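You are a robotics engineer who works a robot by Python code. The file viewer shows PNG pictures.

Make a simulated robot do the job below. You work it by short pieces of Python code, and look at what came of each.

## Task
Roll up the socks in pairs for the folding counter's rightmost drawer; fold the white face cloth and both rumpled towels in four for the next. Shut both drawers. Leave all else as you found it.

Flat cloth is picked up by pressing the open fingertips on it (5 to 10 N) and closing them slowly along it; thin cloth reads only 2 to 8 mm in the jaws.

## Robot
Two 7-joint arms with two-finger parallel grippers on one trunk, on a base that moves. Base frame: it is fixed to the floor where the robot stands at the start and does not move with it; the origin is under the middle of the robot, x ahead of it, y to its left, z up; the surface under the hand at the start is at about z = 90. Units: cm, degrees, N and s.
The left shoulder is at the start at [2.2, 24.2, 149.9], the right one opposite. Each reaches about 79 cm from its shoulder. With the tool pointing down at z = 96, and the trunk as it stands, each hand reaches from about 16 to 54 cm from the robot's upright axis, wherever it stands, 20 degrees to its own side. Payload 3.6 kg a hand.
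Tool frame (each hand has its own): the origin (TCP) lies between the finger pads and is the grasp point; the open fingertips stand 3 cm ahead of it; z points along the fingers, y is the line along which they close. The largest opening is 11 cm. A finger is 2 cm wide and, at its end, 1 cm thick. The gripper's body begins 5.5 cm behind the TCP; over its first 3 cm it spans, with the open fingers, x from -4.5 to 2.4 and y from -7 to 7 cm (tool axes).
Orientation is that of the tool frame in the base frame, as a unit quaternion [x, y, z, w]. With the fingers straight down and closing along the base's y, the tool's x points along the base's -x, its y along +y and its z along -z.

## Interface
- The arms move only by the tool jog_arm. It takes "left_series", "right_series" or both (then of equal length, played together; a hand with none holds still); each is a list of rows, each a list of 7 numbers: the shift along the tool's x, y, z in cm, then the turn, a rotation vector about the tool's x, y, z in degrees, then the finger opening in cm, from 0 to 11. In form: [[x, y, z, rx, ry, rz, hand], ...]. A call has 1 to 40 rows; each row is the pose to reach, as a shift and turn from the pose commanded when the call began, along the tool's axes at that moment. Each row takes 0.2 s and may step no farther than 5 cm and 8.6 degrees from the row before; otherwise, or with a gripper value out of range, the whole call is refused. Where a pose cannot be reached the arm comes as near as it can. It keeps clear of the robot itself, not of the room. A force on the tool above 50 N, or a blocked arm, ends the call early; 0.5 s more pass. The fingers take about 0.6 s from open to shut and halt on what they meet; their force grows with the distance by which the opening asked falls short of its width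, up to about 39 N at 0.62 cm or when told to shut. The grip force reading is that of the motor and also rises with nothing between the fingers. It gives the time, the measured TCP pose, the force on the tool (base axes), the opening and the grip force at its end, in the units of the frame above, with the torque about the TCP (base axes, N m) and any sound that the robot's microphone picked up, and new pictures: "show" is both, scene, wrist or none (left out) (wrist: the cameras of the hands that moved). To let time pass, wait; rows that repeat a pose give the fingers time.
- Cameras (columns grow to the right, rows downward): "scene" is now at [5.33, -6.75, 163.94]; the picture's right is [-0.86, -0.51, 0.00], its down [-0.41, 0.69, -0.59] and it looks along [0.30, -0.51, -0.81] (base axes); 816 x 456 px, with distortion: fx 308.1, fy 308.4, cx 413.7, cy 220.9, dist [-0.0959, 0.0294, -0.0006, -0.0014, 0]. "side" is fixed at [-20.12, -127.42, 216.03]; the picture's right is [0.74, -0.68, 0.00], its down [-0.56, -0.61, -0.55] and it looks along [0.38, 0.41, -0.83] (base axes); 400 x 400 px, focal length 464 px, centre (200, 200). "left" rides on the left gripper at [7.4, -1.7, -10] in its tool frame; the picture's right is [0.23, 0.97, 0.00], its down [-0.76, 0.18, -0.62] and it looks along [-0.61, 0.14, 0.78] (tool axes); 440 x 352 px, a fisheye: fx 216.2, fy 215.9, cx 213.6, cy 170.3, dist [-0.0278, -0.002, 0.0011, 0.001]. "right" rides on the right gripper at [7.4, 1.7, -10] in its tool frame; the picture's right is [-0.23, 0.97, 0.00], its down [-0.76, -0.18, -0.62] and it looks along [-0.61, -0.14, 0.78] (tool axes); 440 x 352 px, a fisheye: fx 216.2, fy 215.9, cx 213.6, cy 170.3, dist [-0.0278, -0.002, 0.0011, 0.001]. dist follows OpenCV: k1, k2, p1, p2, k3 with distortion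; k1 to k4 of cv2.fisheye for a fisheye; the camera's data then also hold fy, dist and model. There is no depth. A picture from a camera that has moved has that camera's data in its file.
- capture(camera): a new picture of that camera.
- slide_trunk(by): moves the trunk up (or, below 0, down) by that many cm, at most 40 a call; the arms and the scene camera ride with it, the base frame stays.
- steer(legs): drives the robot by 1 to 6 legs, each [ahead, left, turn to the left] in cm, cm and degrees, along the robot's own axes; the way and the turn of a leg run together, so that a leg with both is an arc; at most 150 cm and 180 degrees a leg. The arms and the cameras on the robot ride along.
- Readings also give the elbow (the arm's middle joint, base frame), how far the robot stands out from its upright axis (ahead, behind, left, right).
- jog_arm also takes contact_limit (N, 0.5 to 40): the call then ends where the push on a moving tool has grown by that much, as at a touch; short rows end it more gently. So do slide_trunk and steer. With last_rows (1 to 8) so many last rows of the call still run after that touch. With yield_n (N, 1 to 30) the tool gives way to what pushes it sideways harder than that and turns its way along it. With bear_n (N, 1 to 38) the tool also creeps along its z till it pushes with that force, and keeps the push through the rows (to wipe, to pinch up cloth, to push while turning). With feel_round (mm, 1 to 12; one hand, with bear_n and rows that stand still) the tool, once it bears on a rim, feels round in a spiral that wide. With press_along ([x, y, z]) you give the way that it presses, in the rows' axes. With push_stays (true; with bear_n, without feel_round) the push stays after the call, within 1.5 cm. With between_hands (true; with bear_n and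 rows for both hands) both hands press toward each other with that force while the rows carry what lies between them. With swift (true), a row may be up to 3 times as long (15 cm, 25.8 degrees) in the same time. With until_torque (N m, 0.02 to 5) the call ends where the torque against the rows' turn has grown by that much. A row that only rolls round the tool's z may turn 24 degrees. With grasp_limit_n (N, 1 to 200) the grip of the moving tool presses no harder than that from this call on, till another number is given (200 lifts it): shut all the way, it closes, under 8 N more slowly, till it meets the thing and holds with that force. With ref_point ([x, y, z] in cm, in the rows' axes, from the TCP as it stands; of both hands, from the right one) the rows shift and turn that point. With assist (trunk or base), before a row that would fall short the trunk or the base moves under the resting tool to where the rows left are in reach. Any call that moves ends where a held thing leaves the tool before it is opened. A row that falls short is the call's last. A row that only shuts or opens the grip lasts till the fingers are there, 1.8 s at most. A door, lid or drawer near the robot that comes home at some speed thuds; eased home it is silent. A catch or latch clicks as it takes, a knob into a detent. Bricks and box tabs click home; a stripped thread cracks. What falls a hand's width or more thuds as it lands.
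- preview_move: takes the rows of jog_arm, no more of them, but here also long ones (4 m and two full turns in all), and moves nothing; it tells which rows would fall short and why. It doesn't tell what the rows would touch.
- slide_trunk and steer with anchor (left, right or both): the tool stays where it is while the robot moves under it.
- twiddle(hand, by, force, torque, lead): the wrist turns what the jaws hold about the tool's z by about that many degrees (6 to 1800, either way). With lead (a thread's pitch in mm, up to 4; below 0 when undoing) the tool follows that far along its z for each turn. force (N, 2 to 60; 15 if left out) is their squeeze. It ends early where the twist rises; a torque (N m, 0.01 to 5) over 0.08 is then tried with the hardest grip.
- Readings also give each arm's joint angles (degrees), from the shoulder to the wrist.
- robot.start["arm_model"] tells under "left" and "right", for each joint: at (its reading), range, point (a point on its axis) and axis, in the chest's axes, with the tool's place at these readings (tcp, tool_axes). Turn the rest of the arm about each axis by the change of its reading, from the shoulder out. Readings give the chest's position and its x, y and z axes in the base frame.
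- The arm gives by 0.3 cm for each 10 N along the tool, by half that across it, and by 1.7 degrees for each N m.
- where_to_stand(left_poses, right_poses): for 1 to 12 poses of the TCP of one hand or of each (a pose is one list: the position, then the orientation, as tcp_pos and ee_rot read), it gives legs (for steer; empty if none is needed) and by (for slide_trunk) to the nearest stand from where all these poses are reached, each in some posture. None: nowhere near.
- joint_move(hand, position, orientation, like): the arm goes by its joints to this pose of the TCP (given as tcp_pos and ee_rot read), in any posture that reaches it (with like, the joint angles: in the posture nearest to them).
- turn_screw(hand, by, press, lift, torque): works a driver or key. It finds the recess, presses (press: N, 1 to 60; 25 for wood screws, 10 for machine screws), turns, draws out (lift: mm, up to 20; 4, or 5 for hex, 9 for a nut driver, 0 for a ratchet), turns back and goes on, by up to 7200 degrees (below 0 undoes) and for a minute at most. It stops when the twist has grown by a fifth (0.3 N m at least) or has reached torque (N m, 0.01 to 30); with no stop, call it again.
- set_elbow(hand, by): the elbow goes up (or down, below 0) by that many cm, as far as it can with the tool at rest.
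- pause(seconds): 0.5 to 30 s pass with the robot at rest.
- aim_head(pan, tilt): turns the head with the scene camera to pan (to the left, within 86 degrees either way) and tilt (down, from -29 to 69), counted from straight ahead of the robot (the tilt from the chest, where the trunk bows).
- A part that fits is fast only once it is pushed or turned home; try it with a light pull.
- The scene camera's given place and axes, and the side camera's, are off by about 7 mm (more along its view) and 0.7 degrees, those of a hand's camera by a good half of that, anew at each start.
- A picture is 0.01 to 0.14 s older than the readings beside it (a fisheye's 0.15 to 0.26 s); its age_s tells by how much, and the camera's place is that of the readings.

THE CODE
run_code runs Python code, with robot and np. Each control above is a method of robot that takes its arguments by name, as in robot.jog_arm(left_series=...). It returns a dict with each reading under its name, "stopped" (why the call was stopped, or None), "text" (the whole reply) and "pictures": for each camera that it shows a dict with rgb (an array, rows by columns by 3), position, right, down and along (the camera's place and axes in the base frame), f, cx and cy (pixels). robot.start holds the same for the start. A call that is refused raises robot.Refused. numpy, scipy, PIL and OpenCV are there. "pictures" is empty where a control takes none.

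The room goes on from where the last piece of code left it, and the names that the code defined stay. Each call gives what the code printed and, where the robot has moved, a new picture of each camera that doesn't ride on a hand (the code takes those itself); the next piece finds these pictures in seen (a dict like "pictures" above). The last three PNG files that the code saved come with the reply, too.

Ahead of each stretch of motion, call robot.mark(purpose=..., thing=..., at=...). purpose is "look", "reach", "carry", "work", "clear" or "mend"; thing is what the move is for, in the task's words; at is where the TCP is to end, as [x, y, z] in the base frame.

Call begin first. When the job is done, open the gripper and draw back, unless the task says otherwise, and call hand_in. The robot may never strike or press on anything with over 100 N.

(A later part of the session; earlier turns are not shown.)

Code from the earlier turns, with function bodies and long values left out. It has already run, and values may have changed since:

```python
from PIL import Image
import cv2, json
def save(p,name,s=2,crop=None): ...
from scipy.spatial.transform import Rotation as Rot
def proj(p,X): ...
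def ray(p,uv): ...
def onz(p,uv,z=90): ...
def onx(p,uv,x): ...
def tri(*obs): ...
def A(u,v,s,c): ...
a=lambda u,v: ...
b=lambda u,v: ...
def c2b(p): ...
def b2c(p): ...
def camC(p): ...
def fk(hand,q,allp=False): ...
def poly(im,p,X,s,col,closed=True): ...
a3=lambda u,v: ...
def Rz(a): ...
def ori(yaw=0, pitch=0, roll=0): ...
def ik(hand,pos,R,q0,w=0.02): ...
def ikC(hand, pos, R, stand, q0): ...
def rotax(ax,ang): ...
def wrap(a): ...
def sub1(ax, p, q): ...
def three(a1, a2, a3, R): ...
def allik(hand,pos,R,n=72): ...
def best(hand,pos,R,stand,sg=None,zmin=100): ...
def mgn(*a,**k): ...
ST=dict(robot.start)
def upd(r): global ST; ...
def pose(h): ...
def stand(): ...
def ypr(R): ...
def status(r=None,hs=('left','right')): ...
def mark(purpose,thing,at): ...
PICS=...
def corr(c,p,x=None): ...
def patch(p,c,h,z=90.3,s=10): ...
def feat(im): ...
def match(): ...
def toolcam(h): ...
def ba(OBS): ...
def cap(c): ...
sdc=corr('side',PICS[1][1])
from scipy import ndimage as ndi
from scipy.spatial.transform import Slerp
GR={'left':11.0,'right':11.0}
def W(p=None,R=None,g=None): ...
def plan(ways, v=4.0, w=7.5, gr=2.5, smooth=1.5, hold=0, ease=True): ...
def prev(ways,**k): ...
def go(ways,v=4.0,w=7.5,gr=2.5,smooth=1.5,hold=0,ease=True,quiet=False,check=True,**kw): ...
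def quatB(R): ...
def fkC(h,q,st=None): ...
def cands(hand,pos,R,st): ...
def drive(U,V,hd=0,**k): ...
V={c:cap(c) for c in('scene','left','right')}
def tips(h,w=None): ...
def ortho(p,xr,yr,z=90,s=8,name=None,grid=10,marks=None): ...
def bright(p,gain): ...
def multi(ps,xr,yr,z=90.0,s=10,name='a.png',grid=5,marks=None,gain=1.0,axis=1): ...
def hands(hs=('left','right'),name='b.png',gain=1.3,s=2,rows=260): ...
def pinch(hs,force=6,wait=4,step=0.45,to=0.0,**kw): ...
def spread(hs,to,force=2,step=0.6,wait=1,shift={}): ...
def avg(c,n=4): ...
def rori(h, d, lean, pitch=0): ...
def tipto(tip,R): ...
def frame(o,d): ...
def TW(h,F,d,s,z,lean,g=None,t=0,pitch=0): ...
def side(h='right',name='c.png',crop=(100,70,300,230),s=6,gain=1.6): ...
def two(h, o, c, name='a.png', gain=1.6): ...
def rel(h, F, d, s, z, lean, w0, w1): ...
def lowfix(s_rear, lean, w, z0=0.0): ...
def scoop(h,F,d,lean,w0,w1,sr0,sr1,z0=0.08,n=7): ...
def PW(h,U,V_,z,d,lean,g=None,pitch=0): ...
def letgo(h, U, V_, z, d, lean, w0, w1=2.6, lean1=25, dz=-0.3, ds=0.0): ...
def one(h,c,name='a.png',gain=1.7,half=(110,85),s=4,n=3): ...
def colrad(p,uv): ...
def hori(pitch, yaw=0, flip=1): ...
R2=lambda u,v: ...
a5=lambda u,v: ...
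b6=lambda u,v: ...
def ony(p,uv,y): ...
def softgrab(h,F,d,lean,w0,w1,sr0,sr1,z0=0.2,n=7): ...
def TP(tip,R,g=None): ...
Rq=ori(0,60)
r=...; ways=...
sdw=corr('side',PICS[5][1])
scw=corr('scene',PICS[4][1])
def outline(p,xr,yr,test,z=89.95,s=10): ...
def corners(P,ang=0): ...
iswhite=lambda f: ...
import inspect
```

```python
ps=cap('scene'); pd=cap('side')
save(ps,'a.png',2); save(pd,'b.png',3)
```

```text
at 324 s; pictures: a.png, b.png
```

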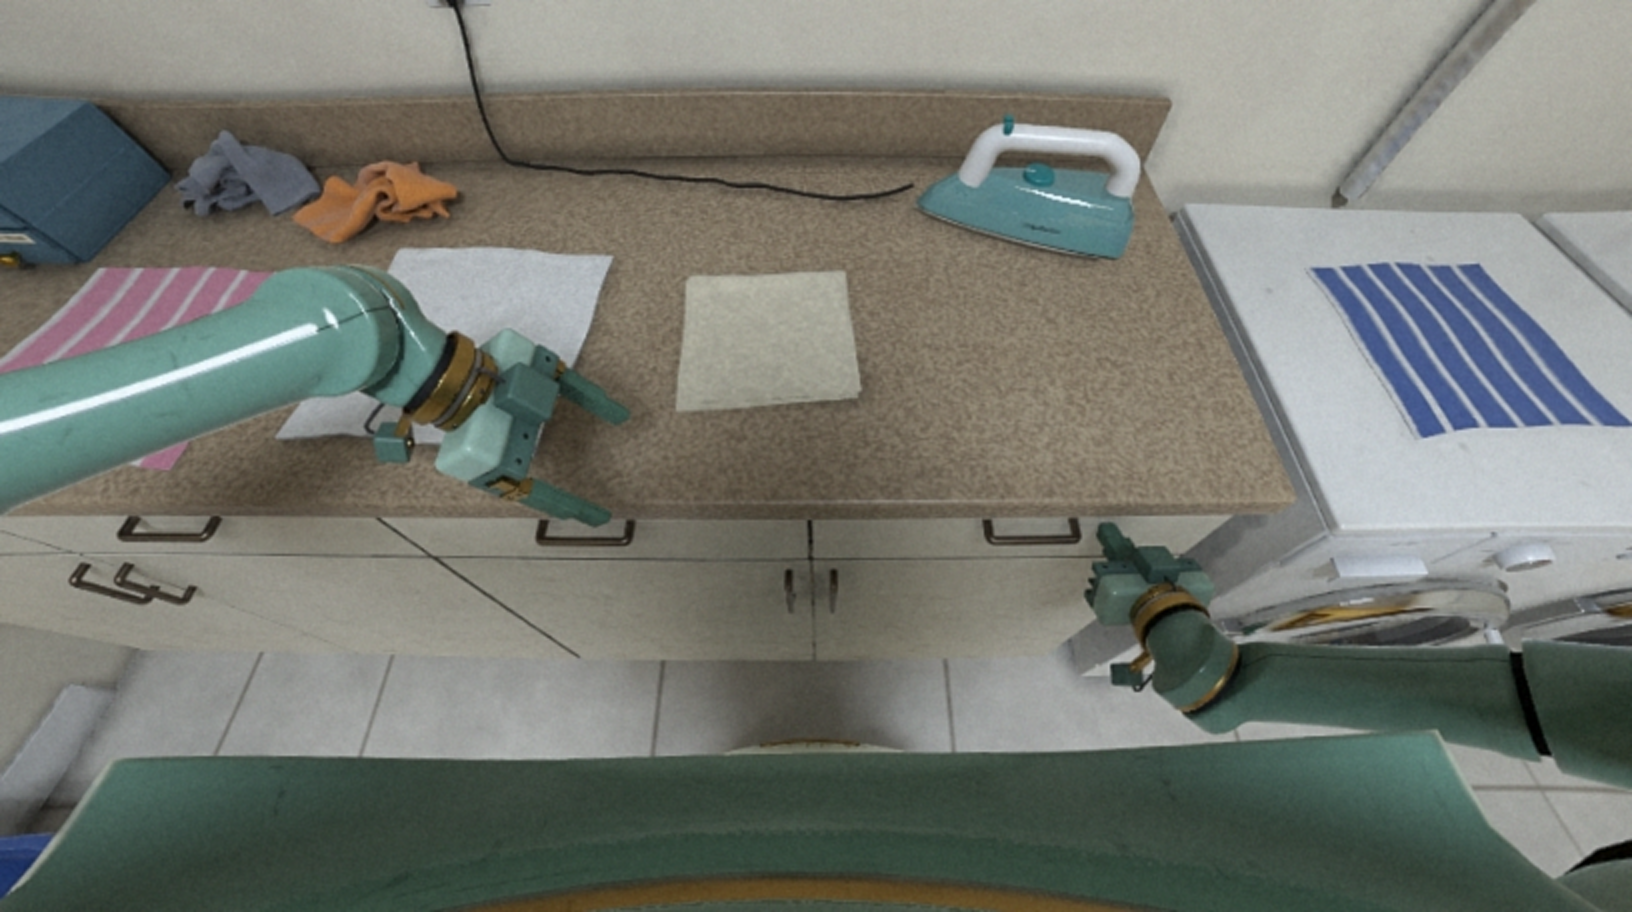

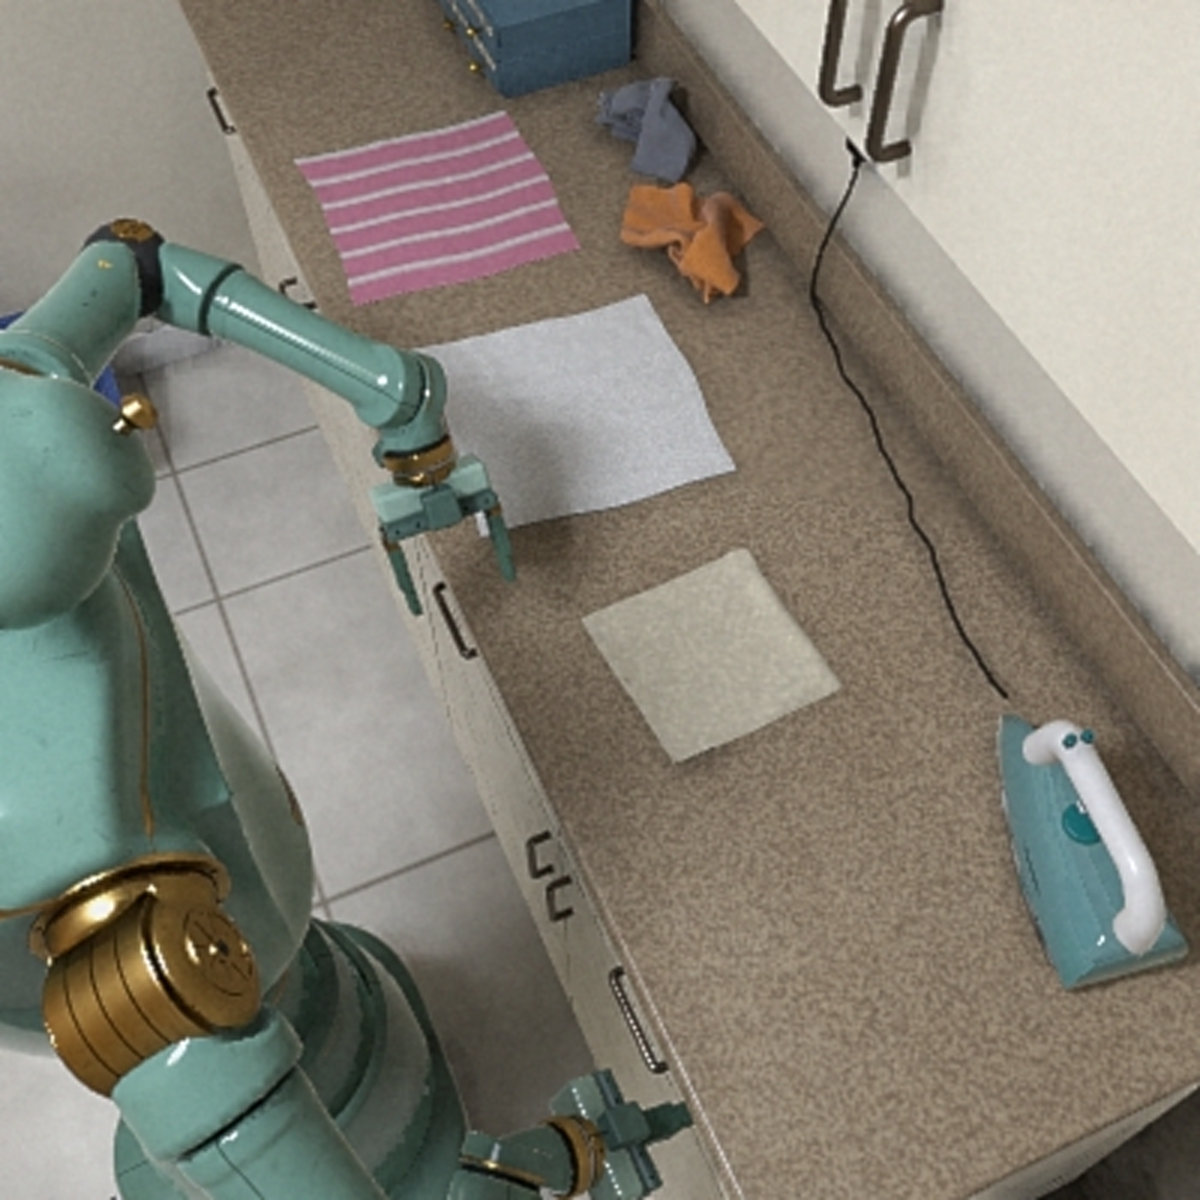

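```python
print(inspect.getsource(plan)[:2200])
for k,v in ST.items():
    if 'stand' in k or 'out' in k: print(k,v)
print([ (j['range']) for j in robot.start['arm_model']['right']['joints']] if 'joints' in robot.start['arm_model']['right'] else robot.start['arm_model']['right'])
for st in [(15,-3,-10,132),(13.5,-3,-15,132),(7,-3,-10,132),(7,-3,0,132),(15,-3,0,132)]:
    for pt in (25,35):
        Rh=hori(pt,0,-1)
        print(st,pt,[ (lambda r: None if r is None else (r[0],r[1]))(best('right',tipto((u,-42.1,81.25),Rh),Rh,st,sg=-1,zmin=95)) for u in (41,25,11)])
```

```text
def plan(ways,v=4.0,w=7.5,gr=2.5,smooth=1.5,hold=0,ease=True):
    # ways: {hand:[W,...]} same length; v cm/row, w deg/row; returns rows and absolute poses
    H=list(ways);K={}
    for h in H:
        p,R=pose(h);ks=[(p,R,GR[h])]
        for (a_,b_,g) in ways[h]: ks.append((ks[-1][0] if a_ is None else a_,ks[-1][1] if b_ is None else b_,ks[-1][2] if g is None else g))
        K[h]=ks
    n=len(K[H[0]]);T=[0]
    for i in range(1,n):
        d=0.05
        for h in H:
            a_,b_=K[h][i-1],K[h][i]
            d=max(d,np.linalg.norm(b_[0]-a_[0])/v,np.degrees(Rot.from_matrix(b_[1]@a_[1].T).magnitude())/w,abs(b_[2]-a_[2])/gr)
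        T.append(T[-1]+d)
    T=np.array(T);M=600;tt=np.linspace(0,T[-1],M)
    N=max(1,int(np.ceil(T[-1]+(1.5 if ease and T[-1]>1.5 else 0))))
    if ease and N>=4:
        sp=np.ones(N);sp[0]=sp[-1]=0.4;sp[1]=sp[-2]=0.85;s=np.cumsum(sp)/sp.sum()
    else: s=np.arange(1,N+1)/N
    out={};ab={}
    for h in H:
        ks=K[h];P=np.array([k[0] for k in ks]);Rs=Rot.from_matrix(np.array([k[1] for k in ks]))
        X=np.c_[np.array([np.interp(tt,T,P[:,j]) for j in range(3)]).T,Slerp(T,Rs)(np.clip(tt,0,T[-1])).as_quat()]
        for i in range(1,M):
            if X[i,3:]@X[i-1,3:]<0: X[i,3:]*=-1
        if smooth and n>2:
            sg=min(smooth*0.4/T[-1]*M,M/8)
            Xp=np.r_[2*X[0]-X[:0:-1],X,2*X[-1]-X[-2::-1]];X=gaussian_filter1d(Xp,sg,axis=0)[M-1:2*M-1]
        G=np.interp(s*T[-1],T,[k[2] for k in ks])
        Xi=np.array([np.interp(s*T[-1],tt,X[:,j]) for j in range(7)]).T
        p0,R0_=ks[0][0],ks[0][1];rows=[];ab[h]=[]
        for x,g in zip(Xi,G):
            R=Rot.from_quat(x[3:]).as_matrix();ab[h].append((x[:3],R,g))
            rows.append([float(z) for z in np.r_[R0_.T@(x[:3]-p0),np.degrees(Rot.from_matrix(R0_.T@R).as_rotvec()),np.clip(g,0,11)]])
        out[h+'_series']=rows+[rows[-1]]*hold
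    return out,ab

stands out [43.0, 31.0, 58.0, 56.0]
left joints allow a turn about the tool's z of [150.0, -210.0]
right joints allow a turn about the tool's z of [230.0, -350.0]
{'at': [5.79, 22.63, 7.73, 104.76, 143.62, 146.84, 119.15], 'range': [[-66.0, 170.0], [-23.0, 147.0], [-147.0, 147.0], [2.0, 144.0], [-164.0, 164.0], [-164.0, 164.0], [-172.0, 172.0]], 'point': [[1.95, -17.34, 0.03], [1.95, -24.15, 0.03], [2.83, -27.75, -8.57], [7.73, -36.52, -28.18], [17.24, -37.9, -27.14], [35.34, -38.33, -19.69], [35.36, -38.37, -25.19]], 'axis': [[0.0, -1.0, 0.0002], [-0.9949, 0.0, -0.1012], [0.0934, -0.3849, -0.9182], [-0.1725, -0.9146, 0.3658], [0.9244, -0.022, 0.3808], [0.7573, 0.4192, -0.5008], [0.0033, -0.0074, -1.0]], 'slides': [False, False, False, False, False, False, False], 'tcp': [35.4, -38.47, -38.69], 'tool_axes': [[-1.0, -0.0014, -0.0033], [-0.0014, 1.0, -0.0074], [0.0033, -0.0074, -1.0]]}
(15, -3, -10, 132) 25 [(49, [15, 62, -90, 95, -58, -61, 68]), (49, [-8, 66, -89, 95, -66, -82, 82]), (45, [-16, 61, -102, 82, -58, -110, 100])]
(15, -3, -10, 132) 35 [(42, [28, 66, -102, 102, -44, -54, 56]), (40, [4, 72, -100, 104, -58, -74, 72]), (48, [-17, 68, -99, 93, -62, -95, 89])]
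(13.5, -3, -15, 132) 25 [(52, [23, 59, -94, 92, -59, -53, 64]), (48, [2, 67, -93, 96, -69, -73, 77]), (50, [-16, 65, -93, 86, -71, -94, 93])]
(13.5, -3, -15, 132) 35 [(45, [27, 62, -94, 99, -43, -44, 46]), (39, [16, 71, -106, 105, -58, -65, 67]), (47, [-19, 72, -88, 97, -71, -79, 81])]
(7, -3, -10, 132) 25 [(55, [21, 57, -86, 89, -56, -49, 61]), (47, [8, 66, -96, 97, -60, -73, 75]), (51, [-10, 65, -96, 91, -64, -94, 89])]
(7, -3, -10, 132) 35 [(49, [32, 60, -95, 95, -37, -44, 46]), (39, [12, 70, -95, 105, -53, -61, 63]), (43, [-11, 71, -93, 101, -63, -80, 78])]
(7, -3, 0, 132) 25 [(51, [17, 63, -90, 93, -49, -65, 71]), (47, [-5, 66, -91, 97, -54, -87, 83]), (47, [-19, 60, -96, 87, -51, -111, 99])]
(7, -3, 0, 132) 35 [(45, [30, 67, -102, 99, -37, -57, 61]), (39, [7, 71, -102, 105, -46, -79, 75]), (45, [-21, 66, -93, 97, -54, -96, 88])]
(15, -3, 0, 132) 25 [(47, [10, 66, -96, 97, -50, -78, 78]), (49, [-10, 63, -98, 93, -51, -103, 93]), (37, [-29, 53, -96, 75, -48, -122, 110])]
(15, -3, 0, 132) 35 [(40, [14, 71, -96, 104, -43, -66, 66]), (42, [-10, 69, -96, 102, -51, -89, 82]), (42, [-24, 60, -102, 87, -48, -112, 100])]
at 324 s; pictures: none, as the robot has not moved
```

```python
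ps=avg('scene',3); pd=avg('side',3)
for z in (0,15,30,40):
    print(z, onz(pd,(38,132),z).round(0), onz(pd,(7,105),z).round(0), onz(ps,(27,418),z).round(0))
save(bright(pd,1.3),'a.png',6,crop=(0,60,150,220)); save(bright(ps,1.6),'b.png',6,crop=(0,300,200,456))
```

```text
0 [[ 9. 90.  0.]] [[ -4. 121.   0.]] [[10. 89.  0.]]
15 [[ 9. 75. 15.]] [[ -2. 104.  15.]] [[10. 72. 15.]]
30 [[10. 60. 30.]] [[-1. 87. 30.]] [[10. 56. 30.]]
40 [[11. 50. 40.]] [[ 0. 75. 40.]] [[11. 45. 40.]]
at 324 s; pictures: a.png, b.png
```

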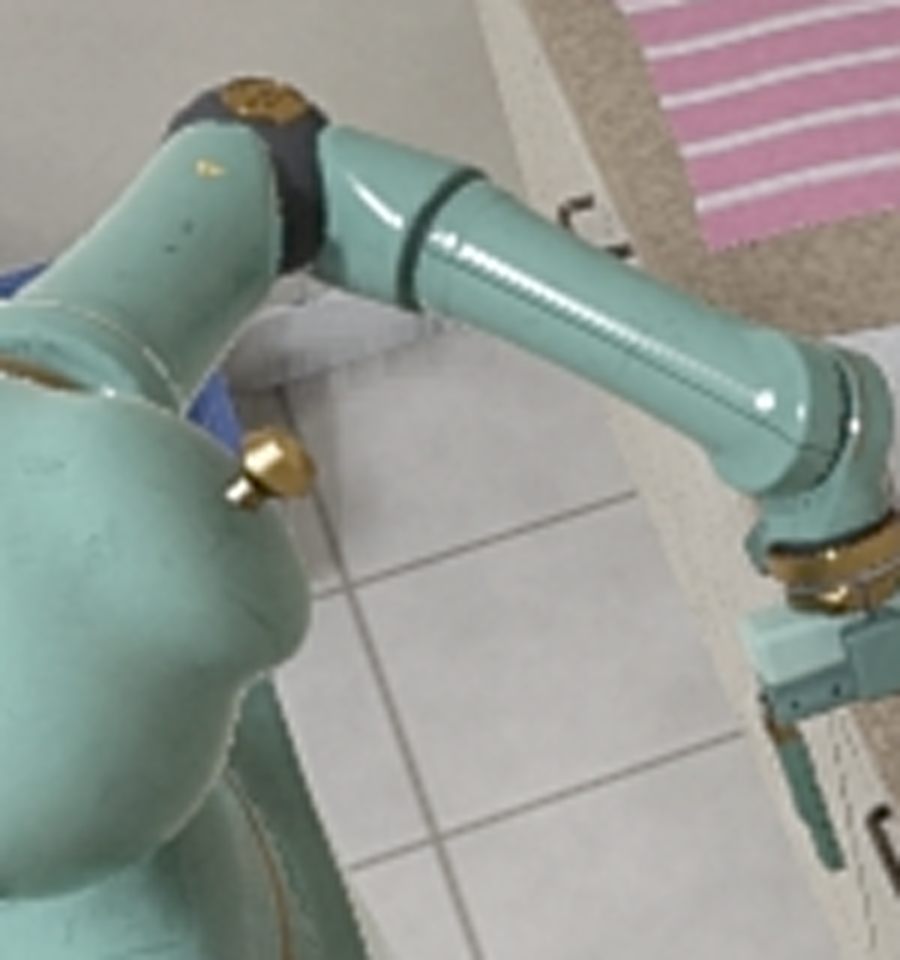

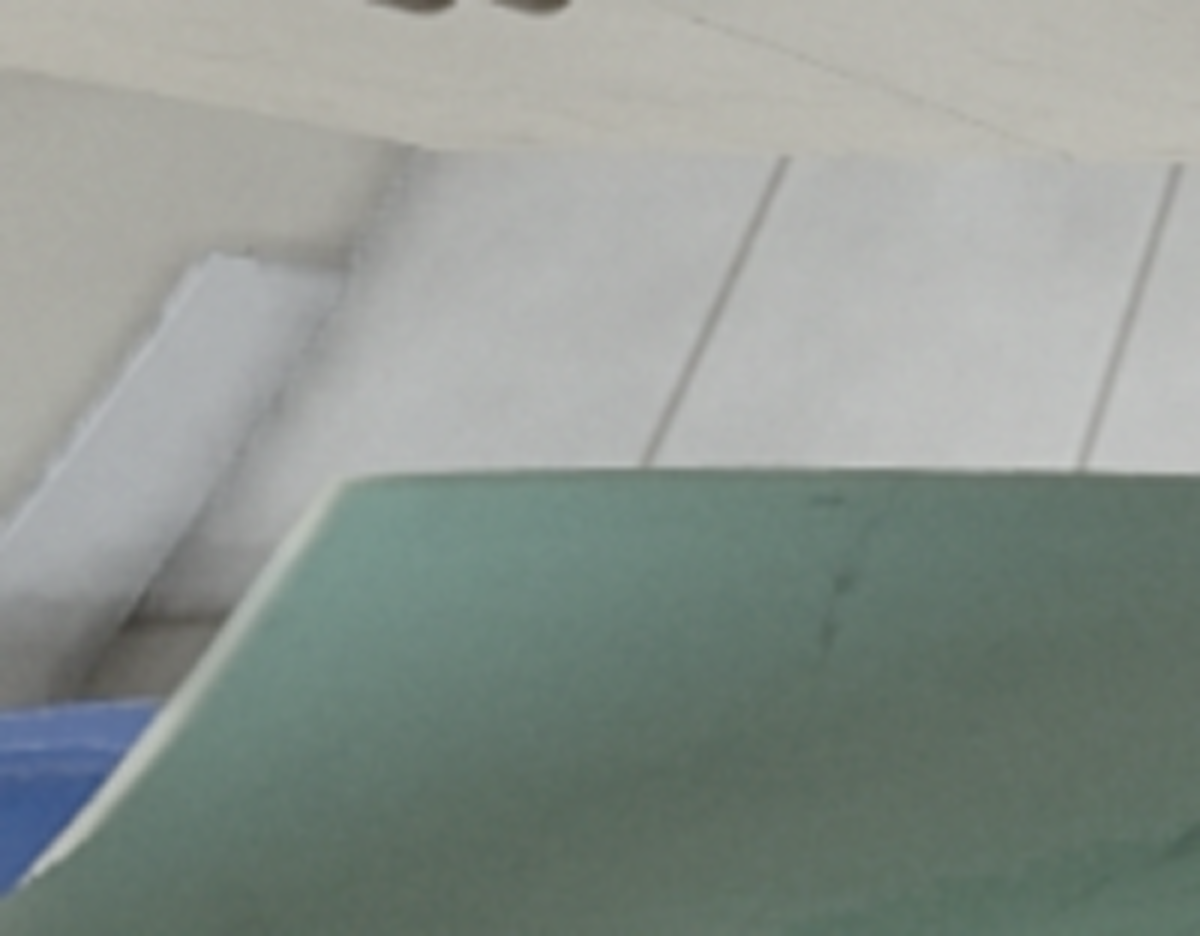

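```python
WS=(15.0,-3.0,-10.0)
def relpose(p,R,frm,to):
    # pose wanted at stand 'frm' expressed at stand 'to'
    Q=Rz(to[2]-frm[2]);return Q@(np.array(p)-[frm[0],frm[1],0])+[to[0],to[1],0],Q@R
Rh=hori(25,0,-1)
pg=tipto((34.0,-42.1,84.3),Rh)
p1,R1=relpose(pg,Rh,WS,stand())
p0,R0_=pose('right')
ways={'right':[W(p0+[-4,0,1.5],R0_,0.5),W(p1,R1,2.9)]}
print(p1)
r=prev(ways)
if 'every row' in r['text']:
    mark('clear','rightmost drawer',p1)
    go(ways)
```

```text
[  25.18 -103.32   85.57]
16 rows: every row is in reach
  | right joints allow a turn about the tool's z of: [100.0, -260.0]
t 327.6 stand [  2.4 -67.6  -0.1 132.1]
  right [  25.27 -103.3    85.51] ypr [ 99.9  -0.4 -65. ] w 3.0 gf 0.0 F [ 0.3 -0.  -1. ] q [  27   69 -116  105  -53  -82   77] el [  11. -120.  119.]
at 328 s; pictures: scene, side
```

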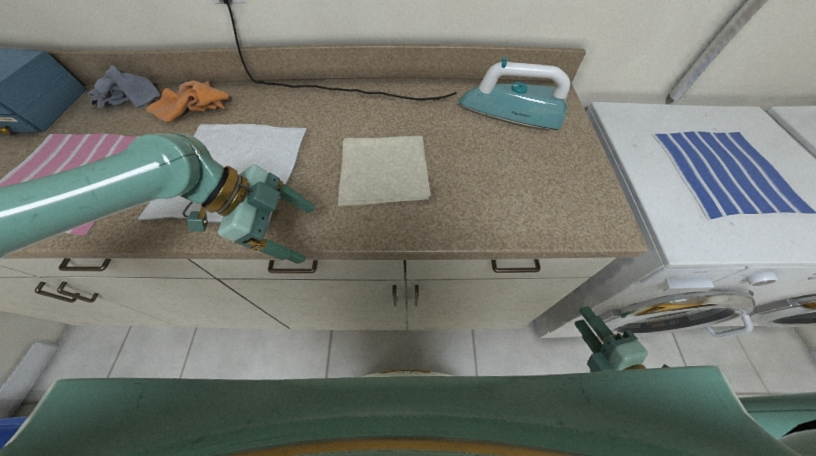

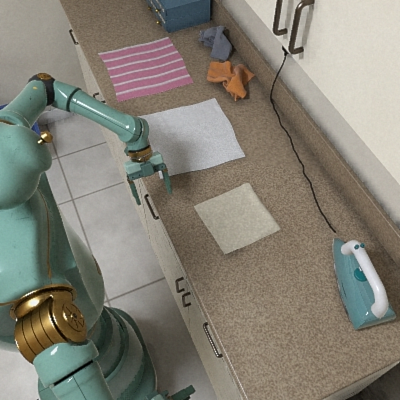

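```python
V['tw_s0']=avg('scene',6); V['tw_d0']=avg('side',8)
mark('reach','handle of the second drawer from the right',pg)
r=drive(*WS)
V['tw_s1']=avg('scene',6)
save(V['tw_s1'],'a.png',2)
V['right']=avg('right',3); save(bright(V['right'],1.3),'b.png',3)
```

```text
t 331.9 stand [ 14.8  -2.4  -9.4 132. ]
  left [ 54.61   9.25 101.  ] ypr [-100.3   34.7    0.3] w 8.93 gf 0.0 F [ 0.8 -0.2 -0.7] q [ 54  62 -72 116 109 -65 -30] el [ 41.  44. 122.]
  right [ 31.4  -42.32  85.52] ypr [ 90.3  -0.3 -65. ] w 3.0 gf 0.0 F [-0.2 -0.2 -1.2] q [  27   69 -116  105  -53  -82   77] el [ 14. -56. 119.]
at 332 s; pictures: scene, side, a.png, b.png
```

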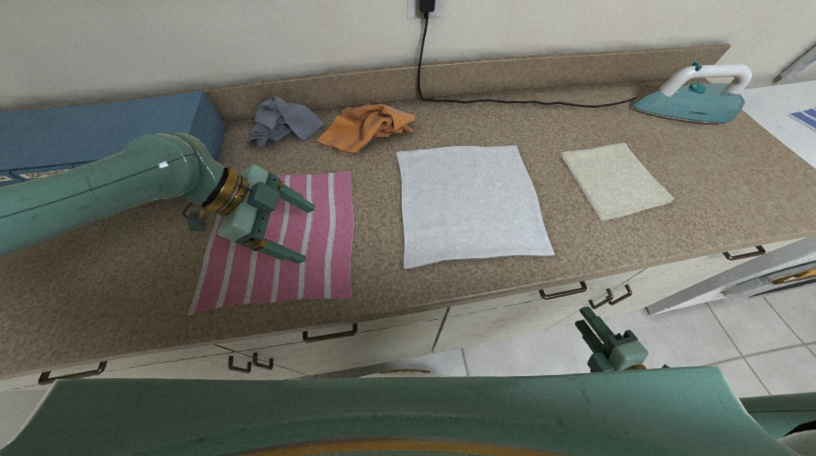

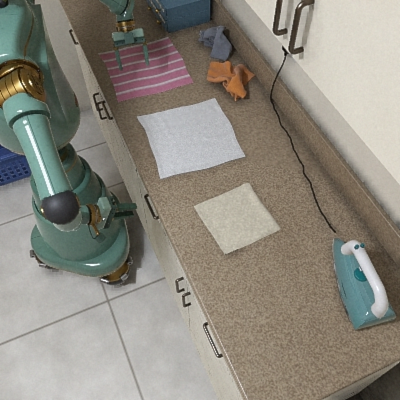

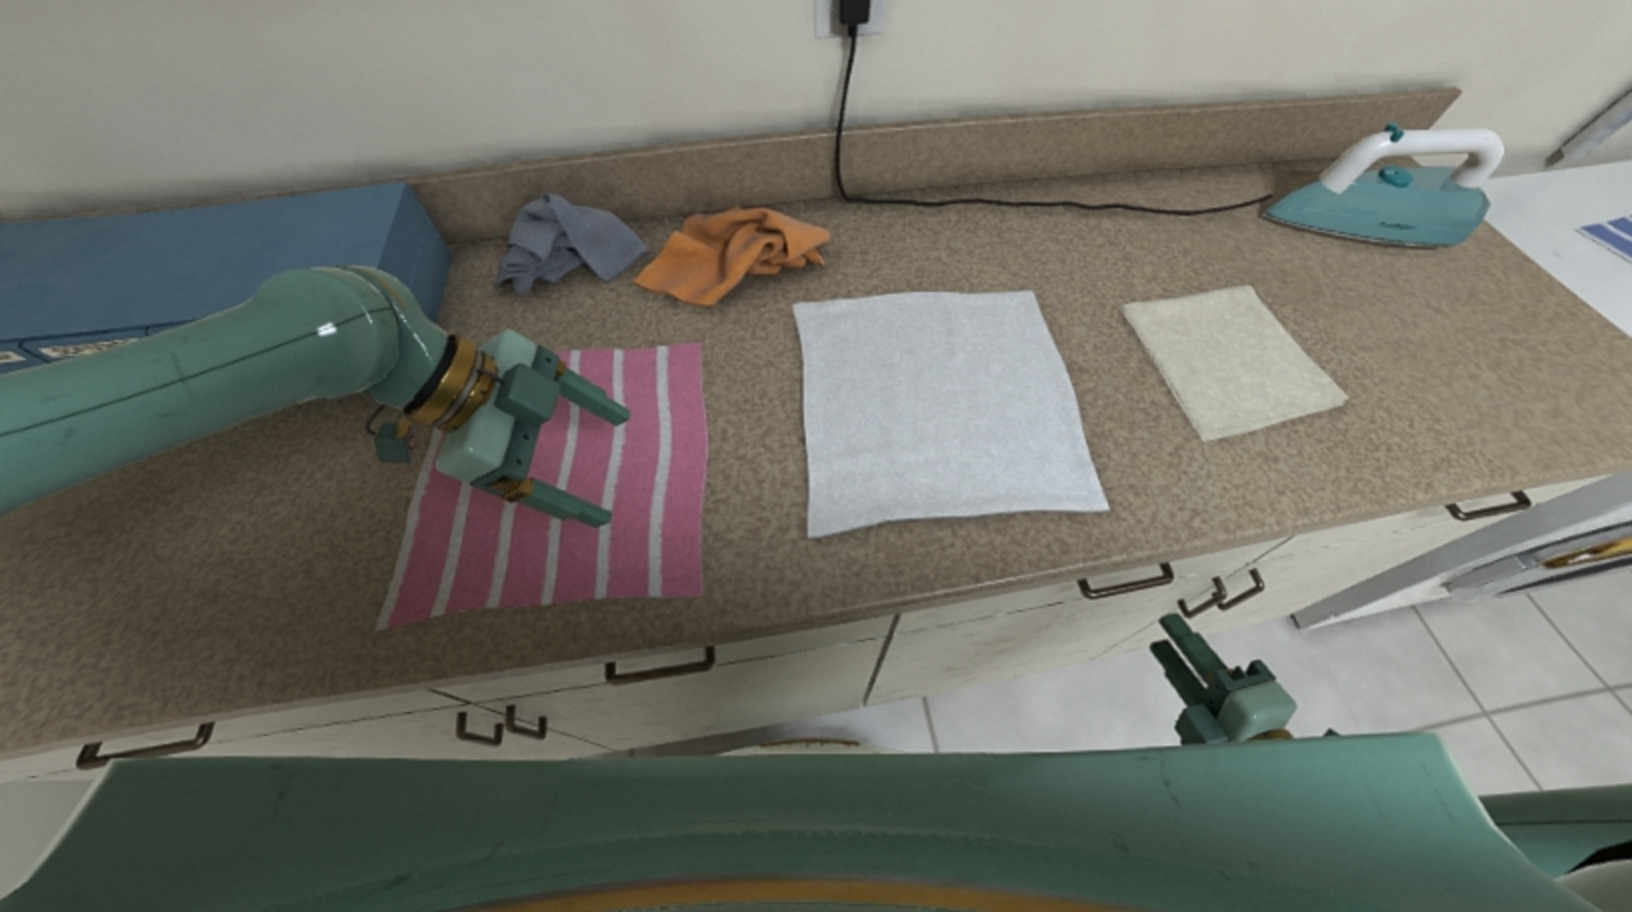

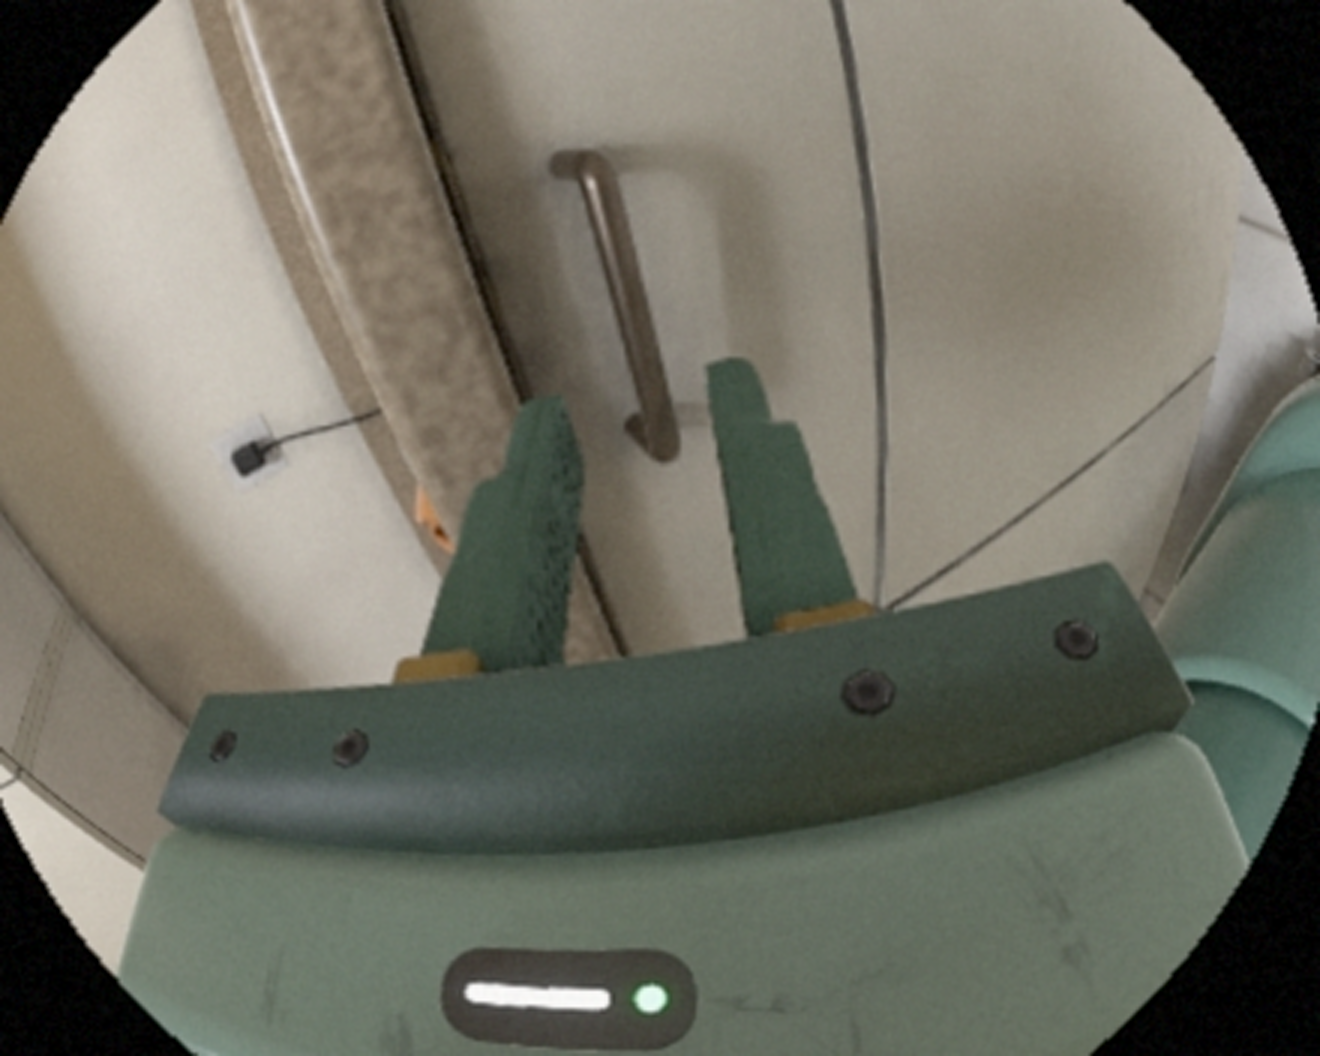

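```python
ps=V['tw_s1'];ph=V['right']
print(tri((ph,A(597,168,3,(0,0))),(ps,A(1167,578,2,(0,0)))))
print(tri((ph,A(664,443,3,(0,0))),(ps,A(1087,594,2,(0,0)))))
print(onx(ps,A(895,617,2,(0,0)),41.9),onx(ps,A(866,704,2,(0,0)),41.9))
pd=avg('side',6);V['tw_d1']=pd
def overlay(p,curves,name,s=4,crop=None,gain=1.3):
    im=bright(p,gain)['rgb'];x0,y0=(crop[0],crop[1]) if crop else (0,0)
    if crop: im=im[crop[1]:crop[3],crop[0]:crop[2]]
    im=cv2.resize(np.ascontiguousarray(im),None,fx=s,fy=s,interpolation=cv2.INTER_CUBIC)
    cols=[(255,0,0),(255,255,0),(0,255,255),(255,0,255),(0,255,0),(255,255,255)]
    for i,cv_ in enumerate(curves):
        uv=(proj(p,np.atleast_2d(cv_))-[x0,y0]+0.5)*s-0.5
        if len(uv)==1: cv2.drawMarker(im,tuple(int(round(x)) for x in uv[0]),cols[i%6],cv2.MARKER_CROSS,10,1)
        else: cv2.polylines(im,[uv.round().astype(np.int32)],False,cols[i%6],1,cv2.LINE_AA)
    if name: Image.fromarray(im).save(name)
    return im
th=np.linspace(0,2*np.pi,60);st=stand()
overlay(pd,[np.c_[st[0]+r_*np.cos(th),st[1]+r_*np.sin(th),np.full(60,z)] for r_,z in[(10,70),(10,78),(10,85.5),(14.5,85.5),(15,92)]],'a.png',5,(0,40,180,300));
```

```text
(array([ 39.77, -46.92,  81.69]), array([0.11, 0.11]))
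(array([ 39.97, -37.26,  81.72]), array([0.15, 0.15]))
[[ 41.9  -16.48  80.22]] [[ 41.9  -17.35  19.88]]
at 332 s; pictures: a.png
```

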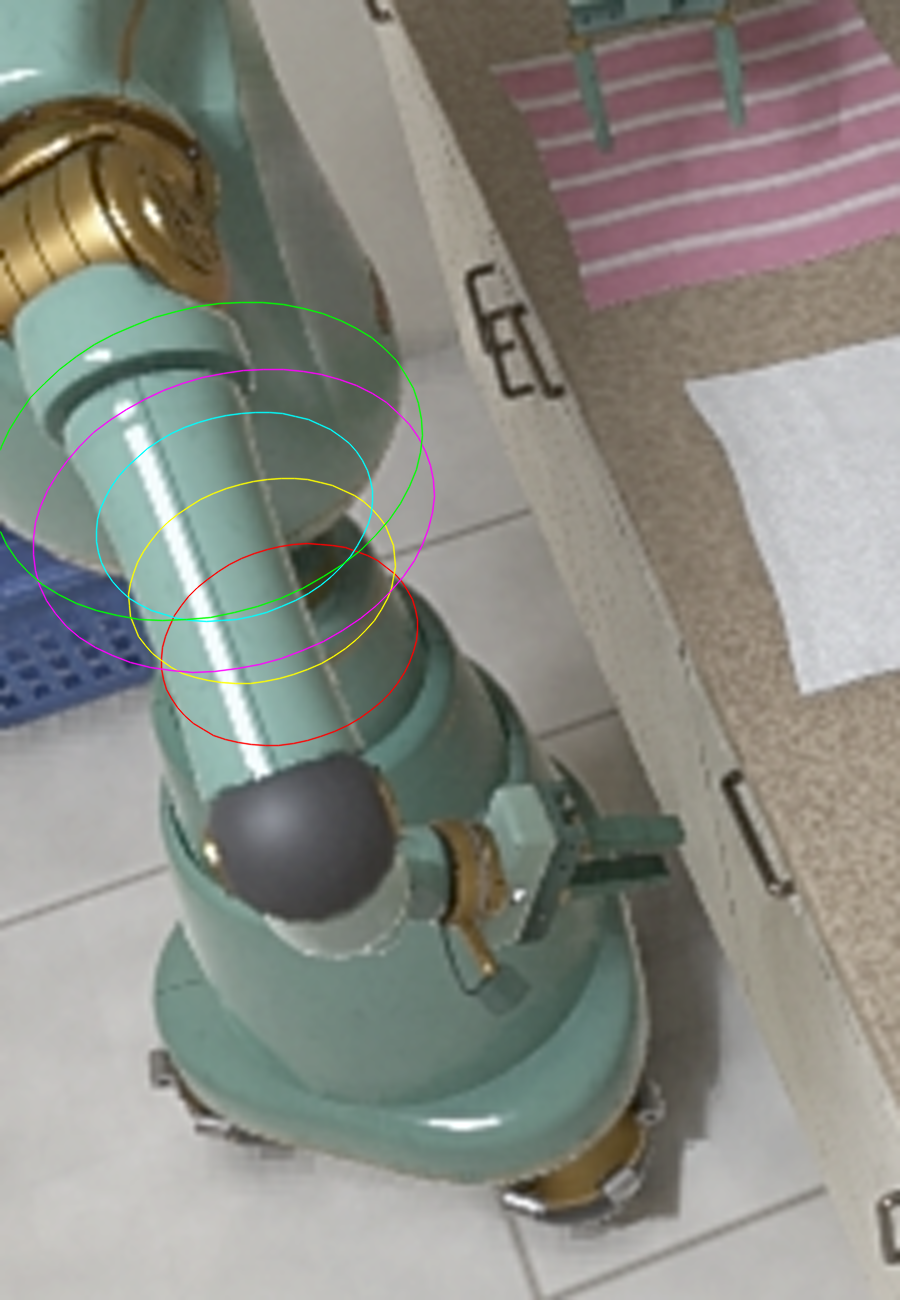

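```python
pgr=tipto((40.9,-42.1,81.15),Rh)
mark('reach','handle of the second drawer from the right',pgr)
go({'right':[W(pgr,Rh,2.9)]},v=2.0)
r=go({'right':[W(None,None,0)]},gr=3,ease=False,hold=1)
V['right']=cap('right'); save(bright(V['right'],1.3),'b.png',2)
```

```text
| right joints allow a turn about the tool's z of: [100.0, -260.0]
t 333.6 stand [ 14.8  -2.4  -9.3 132. ]
  right [ 38.21 -42.06  82.47] ypr [ 89.9   0.3 -65.2] w 3.0 gf 0.1 F [ 0.  0. -1.] q [  31   62 -112   96  -50  -74   75] el [ 17. -54. 116.]
  | left_mean force: [0.86, -0.35, -0.67]
  | right_mean force: [0.48, -0.71, 2.36]
  | right joints allow a turn about the tool's z of: [100.0, -260.0]
t 334.3 stand [ 14.8  -2.4  -9.3 132. ]
  right [ 38.26 -42.07  82.58] ypr [ 89.9  -0.1 -65.5] w 1.06 gf 39.4 F [ 0.6 -0.6  2.3] q [  31   62 -112   96  -50  -74   75] el [ 17. -54. 116.]
at 334 s; pictures: scene, side, b.png
```

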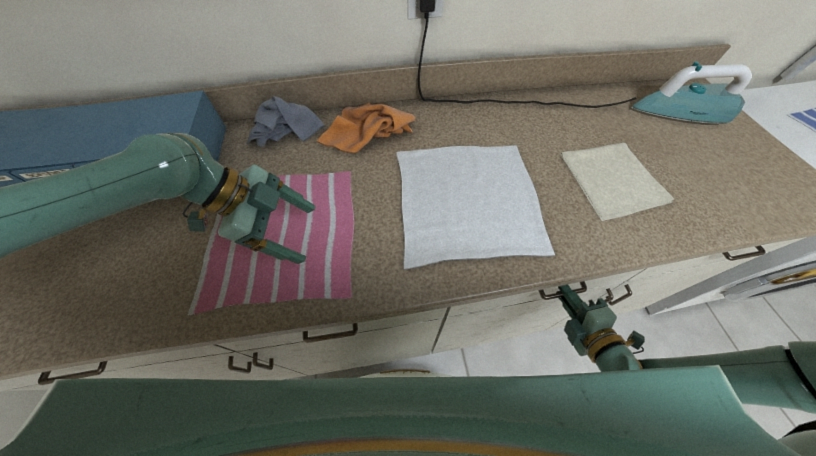

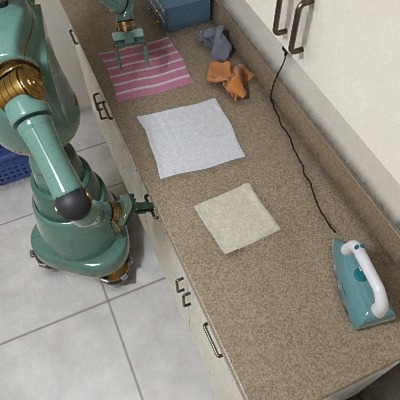

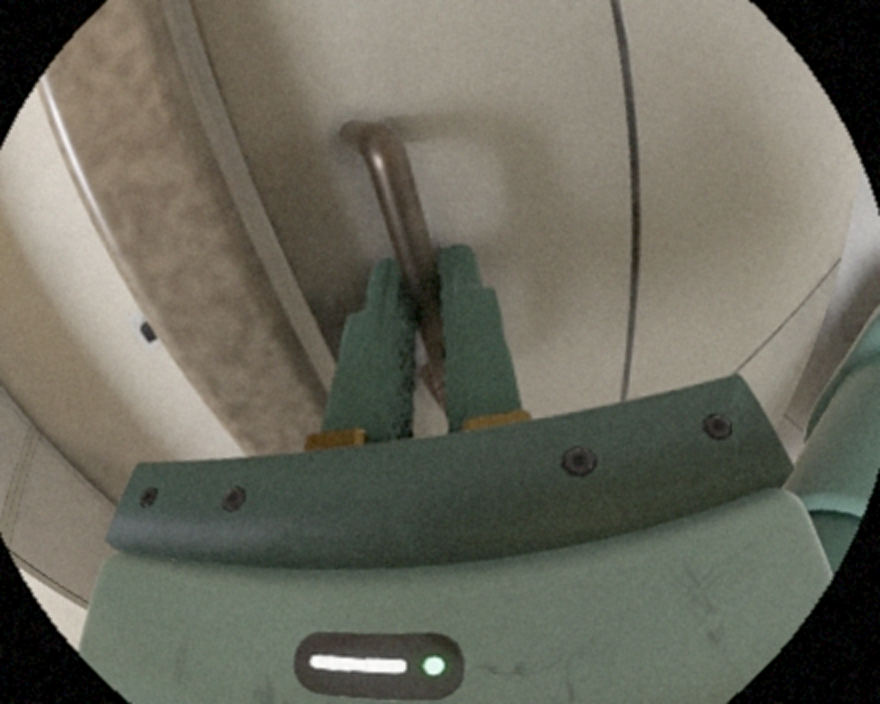

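```python
p0,R0_=pose('right')
r=prev({'right':[W(p0+[-30,0,0],R0_,0)]},v=2.5)
if 'every row' in r['text']:
    mark('work','second drawer from the right',p0+[-30,0,0])
    r=go({'right':[W(p0+[-26,0,0],R0_,0)]},v=2.2,yield_n=8)
    if not r.get('stopped'):
        p1,R1=pose('right')
        r=go({'right':[W(p1+[-4,0,0],R1,0)]},v=0.5,ease=False,contact_limit=12)
```

```text
14 rows: every row is in reach
  | right joints allow a turn about the tool's z of: [70.0, -290.0]
t 337.5 stand [ 14.8  -2.4  -9.4 132. ]
  right [ 12.33 -41.71  82.71] ypr [ 90.3   0.1 -65.6] w 1.06 gf 39.4 F [ 2.5 10.   0.9] q [  -7   61 -107   85  -56 -110   99] el [  6. -52. 115.]
  | right joints allow a turn about the tool's z of: [70.0, -300.0]
t 339.5 stand [ 14.8  -2.4  -9.3 132. ]
  right [  8.34 -41.64  82.72] ypr [ 90.4   0.2 -65.6] w 1.06 gf 39.3 F [ 2.7 11.6 -0.9] q [ -14   59 -105   80  -55 -115  104] el [  4. -51. 114.]
at 340 s; pictures: scene, side
```

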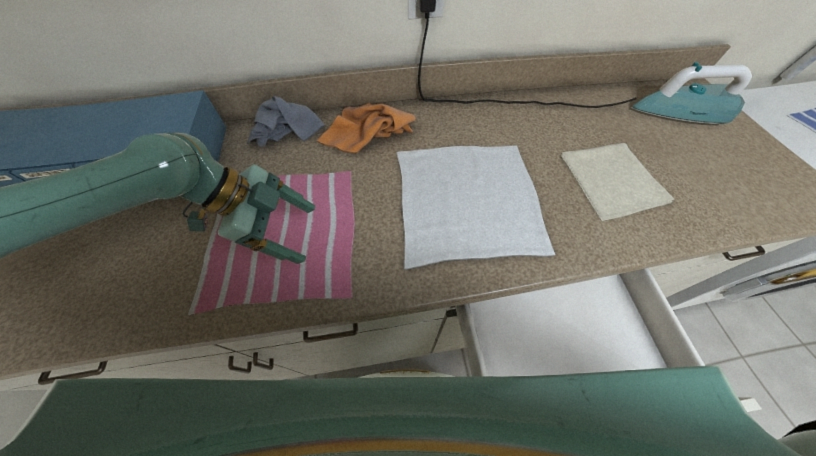

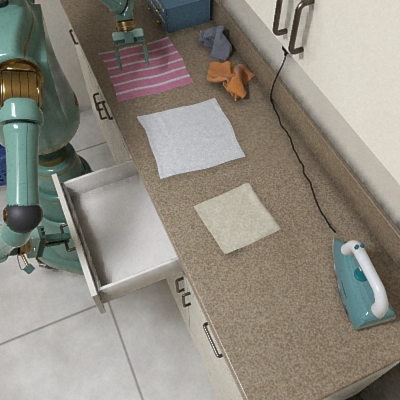

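```python
ps=avg('scene',5);pd=avg('side',6)
multi([ps,pd],(38,86),(-50,2),z=90.0,s=14,name='a.png')
for p in (ps,pd):
    P,ar=outline(p,(41,82),(-47,-3),iswhite,z=90.05)
    print(ar,corners(P,-6))
    Q=P@Rz(-6)[:2,:2]
    cq=Q.mean(0)
    for dv in(-13,-10,-5,0,5,10,13):
        k=np.abs(Q[:,1]-cq[1]-dv)<0.3; lo,hi=Q[k,0].min(),Q[k,0].max()
        print(dv,round(hi-lo,1),(Rz(-6)[:2,:2]@[(lo+hi)/2,cq[1]+dv]).round(2))
    k=np.abs(Q[:,0]-cq[0])<0.3;print('sides',[(Rz(-6)[:2,:2]@[cq[0],x]).round(2) for x in(Q[k,1].min(),Q[k,1].max())])
```

```text
925.2700000000001 {'NL': array([48.6, -8.5]), 'NR': array([ 45.7, -38.6]), 'FR': array([ 75.8, -42. ]), 'FL': array([ 78.8, -11.9])}
-13 30.8 [ 61.1 -38.3]
-10 30.4 [ 61.55 -35.33]
-5 30.5 [ 62.42 -30.4 ]
0 30.8 [ 63.06 -25.43]
5 30.3 [ 63.55 -20.46]
10 30.4 [ 63.7  -15.45]
13 30.6 [ 63.63 -12.42]
sides [array([ 60.85, -41.03]), array([ 64.06, -10.47])]
914.4200000000001 {'NL': array([48.6, -8.4]), 'NR': array([ 45.7, -38.3]), 'FR': array([ 75.6, -41.8]), 'FL': array([ 78.5, -12.1])}
-13 30.5 [ 60.95 -38.19]
-10 30.0 [ 61.36 -35.22]
-5 30.1 [ 62.13 -30.27]
0 30.7 [ 62.86 -25.32]
5 30.0 [ 63.3  -20.34]
10 29.9 [ 63.45 -15.33]
13 30.4 [ 63.4  -12.31]
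sides [array([ 60.65, -40.87]), array([ 63.86, -10.37])]
at 340 s; pictures: a.png
```

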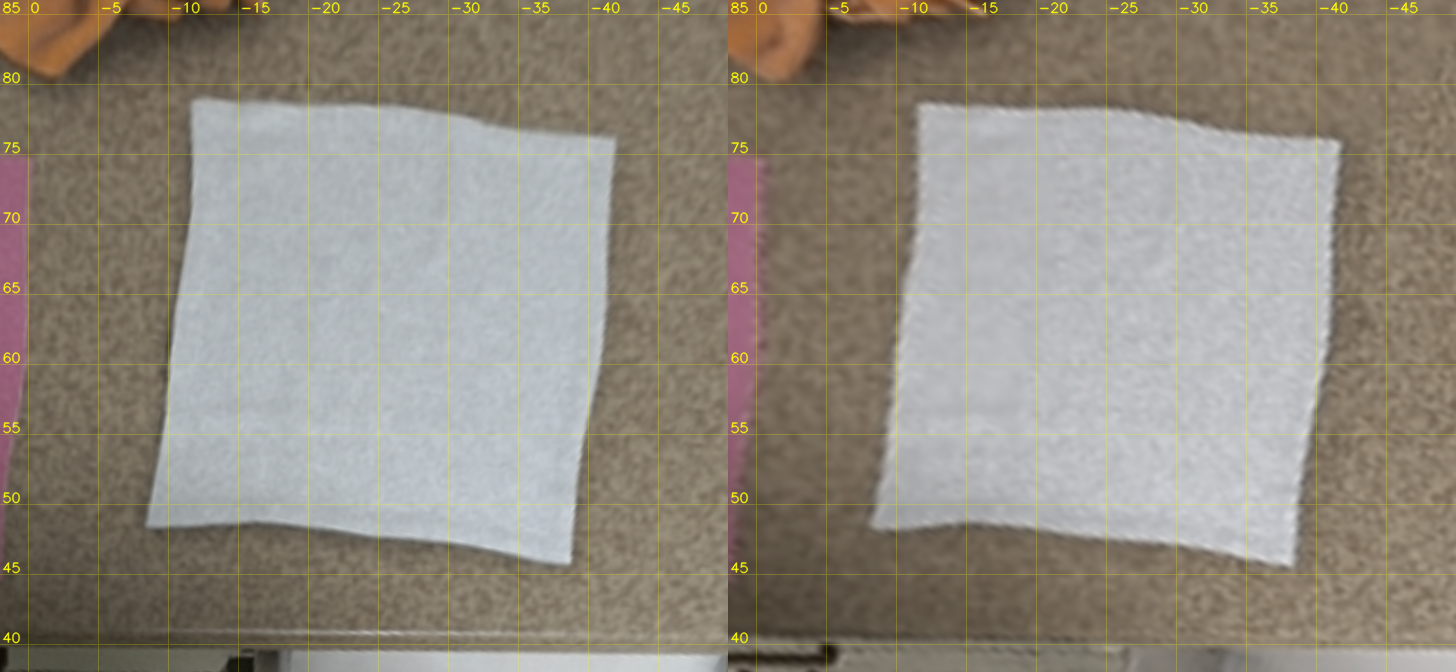

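```python
PL=np.array([63.6,-11.9]);PR=np.array([60.85,-39.2]);d=-6
pr,Rr=pose('right');pl,Rl=pose('left')
def mixR(Ra,Rb,t): return Slerp([0,1],Rot.from_matrix([Ra,Rb]))(t).as_matrix()
RL=rori('left',d,0);RR=rori('right',d,0)
ways={'right':[W(pr,Rr,2.9),W(pr-Rr[:,2]*3.8,Rr,3.0),W((5.5,-43.5,93),Rr,3.2),W((24,-46,99),ori(88,0,-52),3.8),W((45,-42,101),ori(85,0,-22),4.2),PW('right',*PR,4.0,d,0,4.5)],
      'left':[W(pl,Rl,9),W(pl,Rl,9),W(pl,Rl,9),W((57,3,101.5),mixR(Rl,RL,0.3),7.5),W((60.5,-5,101),mixR(Rl,RL,0.65),6),PW('left',*PL,4.0,d,0,4.5)]}
r=prev(ways,gr=0.8,smooth=1.0)
o,ab=plan(ways,gr=0.8,smooth=1.0)
for x in ab['right'][:12]: print(x[0].round(1),round(x[2],1))
```

```text
23 rows: every row is in reach
[  8.3 -41.6  82.7] 0.3
[  8.3 -41.6  82.7] 1.0
[  8.3 -41.6  82.7] 1.8
[  8.2 -41.6  82.8] 2.6
[  6.3 -41.7  83.8] 3.0
[  5.1 -42.2  86.7] 3.1
[  5.4 -43.   90.5] 3.1
[  7.  -43.7  93.3] 3.2
[ 10.6 -44.2  94.6] 3.4
[ 14.3 -44.7  95.9] 3.5
[ 18.  -45.2  97.1] 3.6
[ 21.7 -45.7  98.3] 3.7
at 340 s; pictures: scene, side
```

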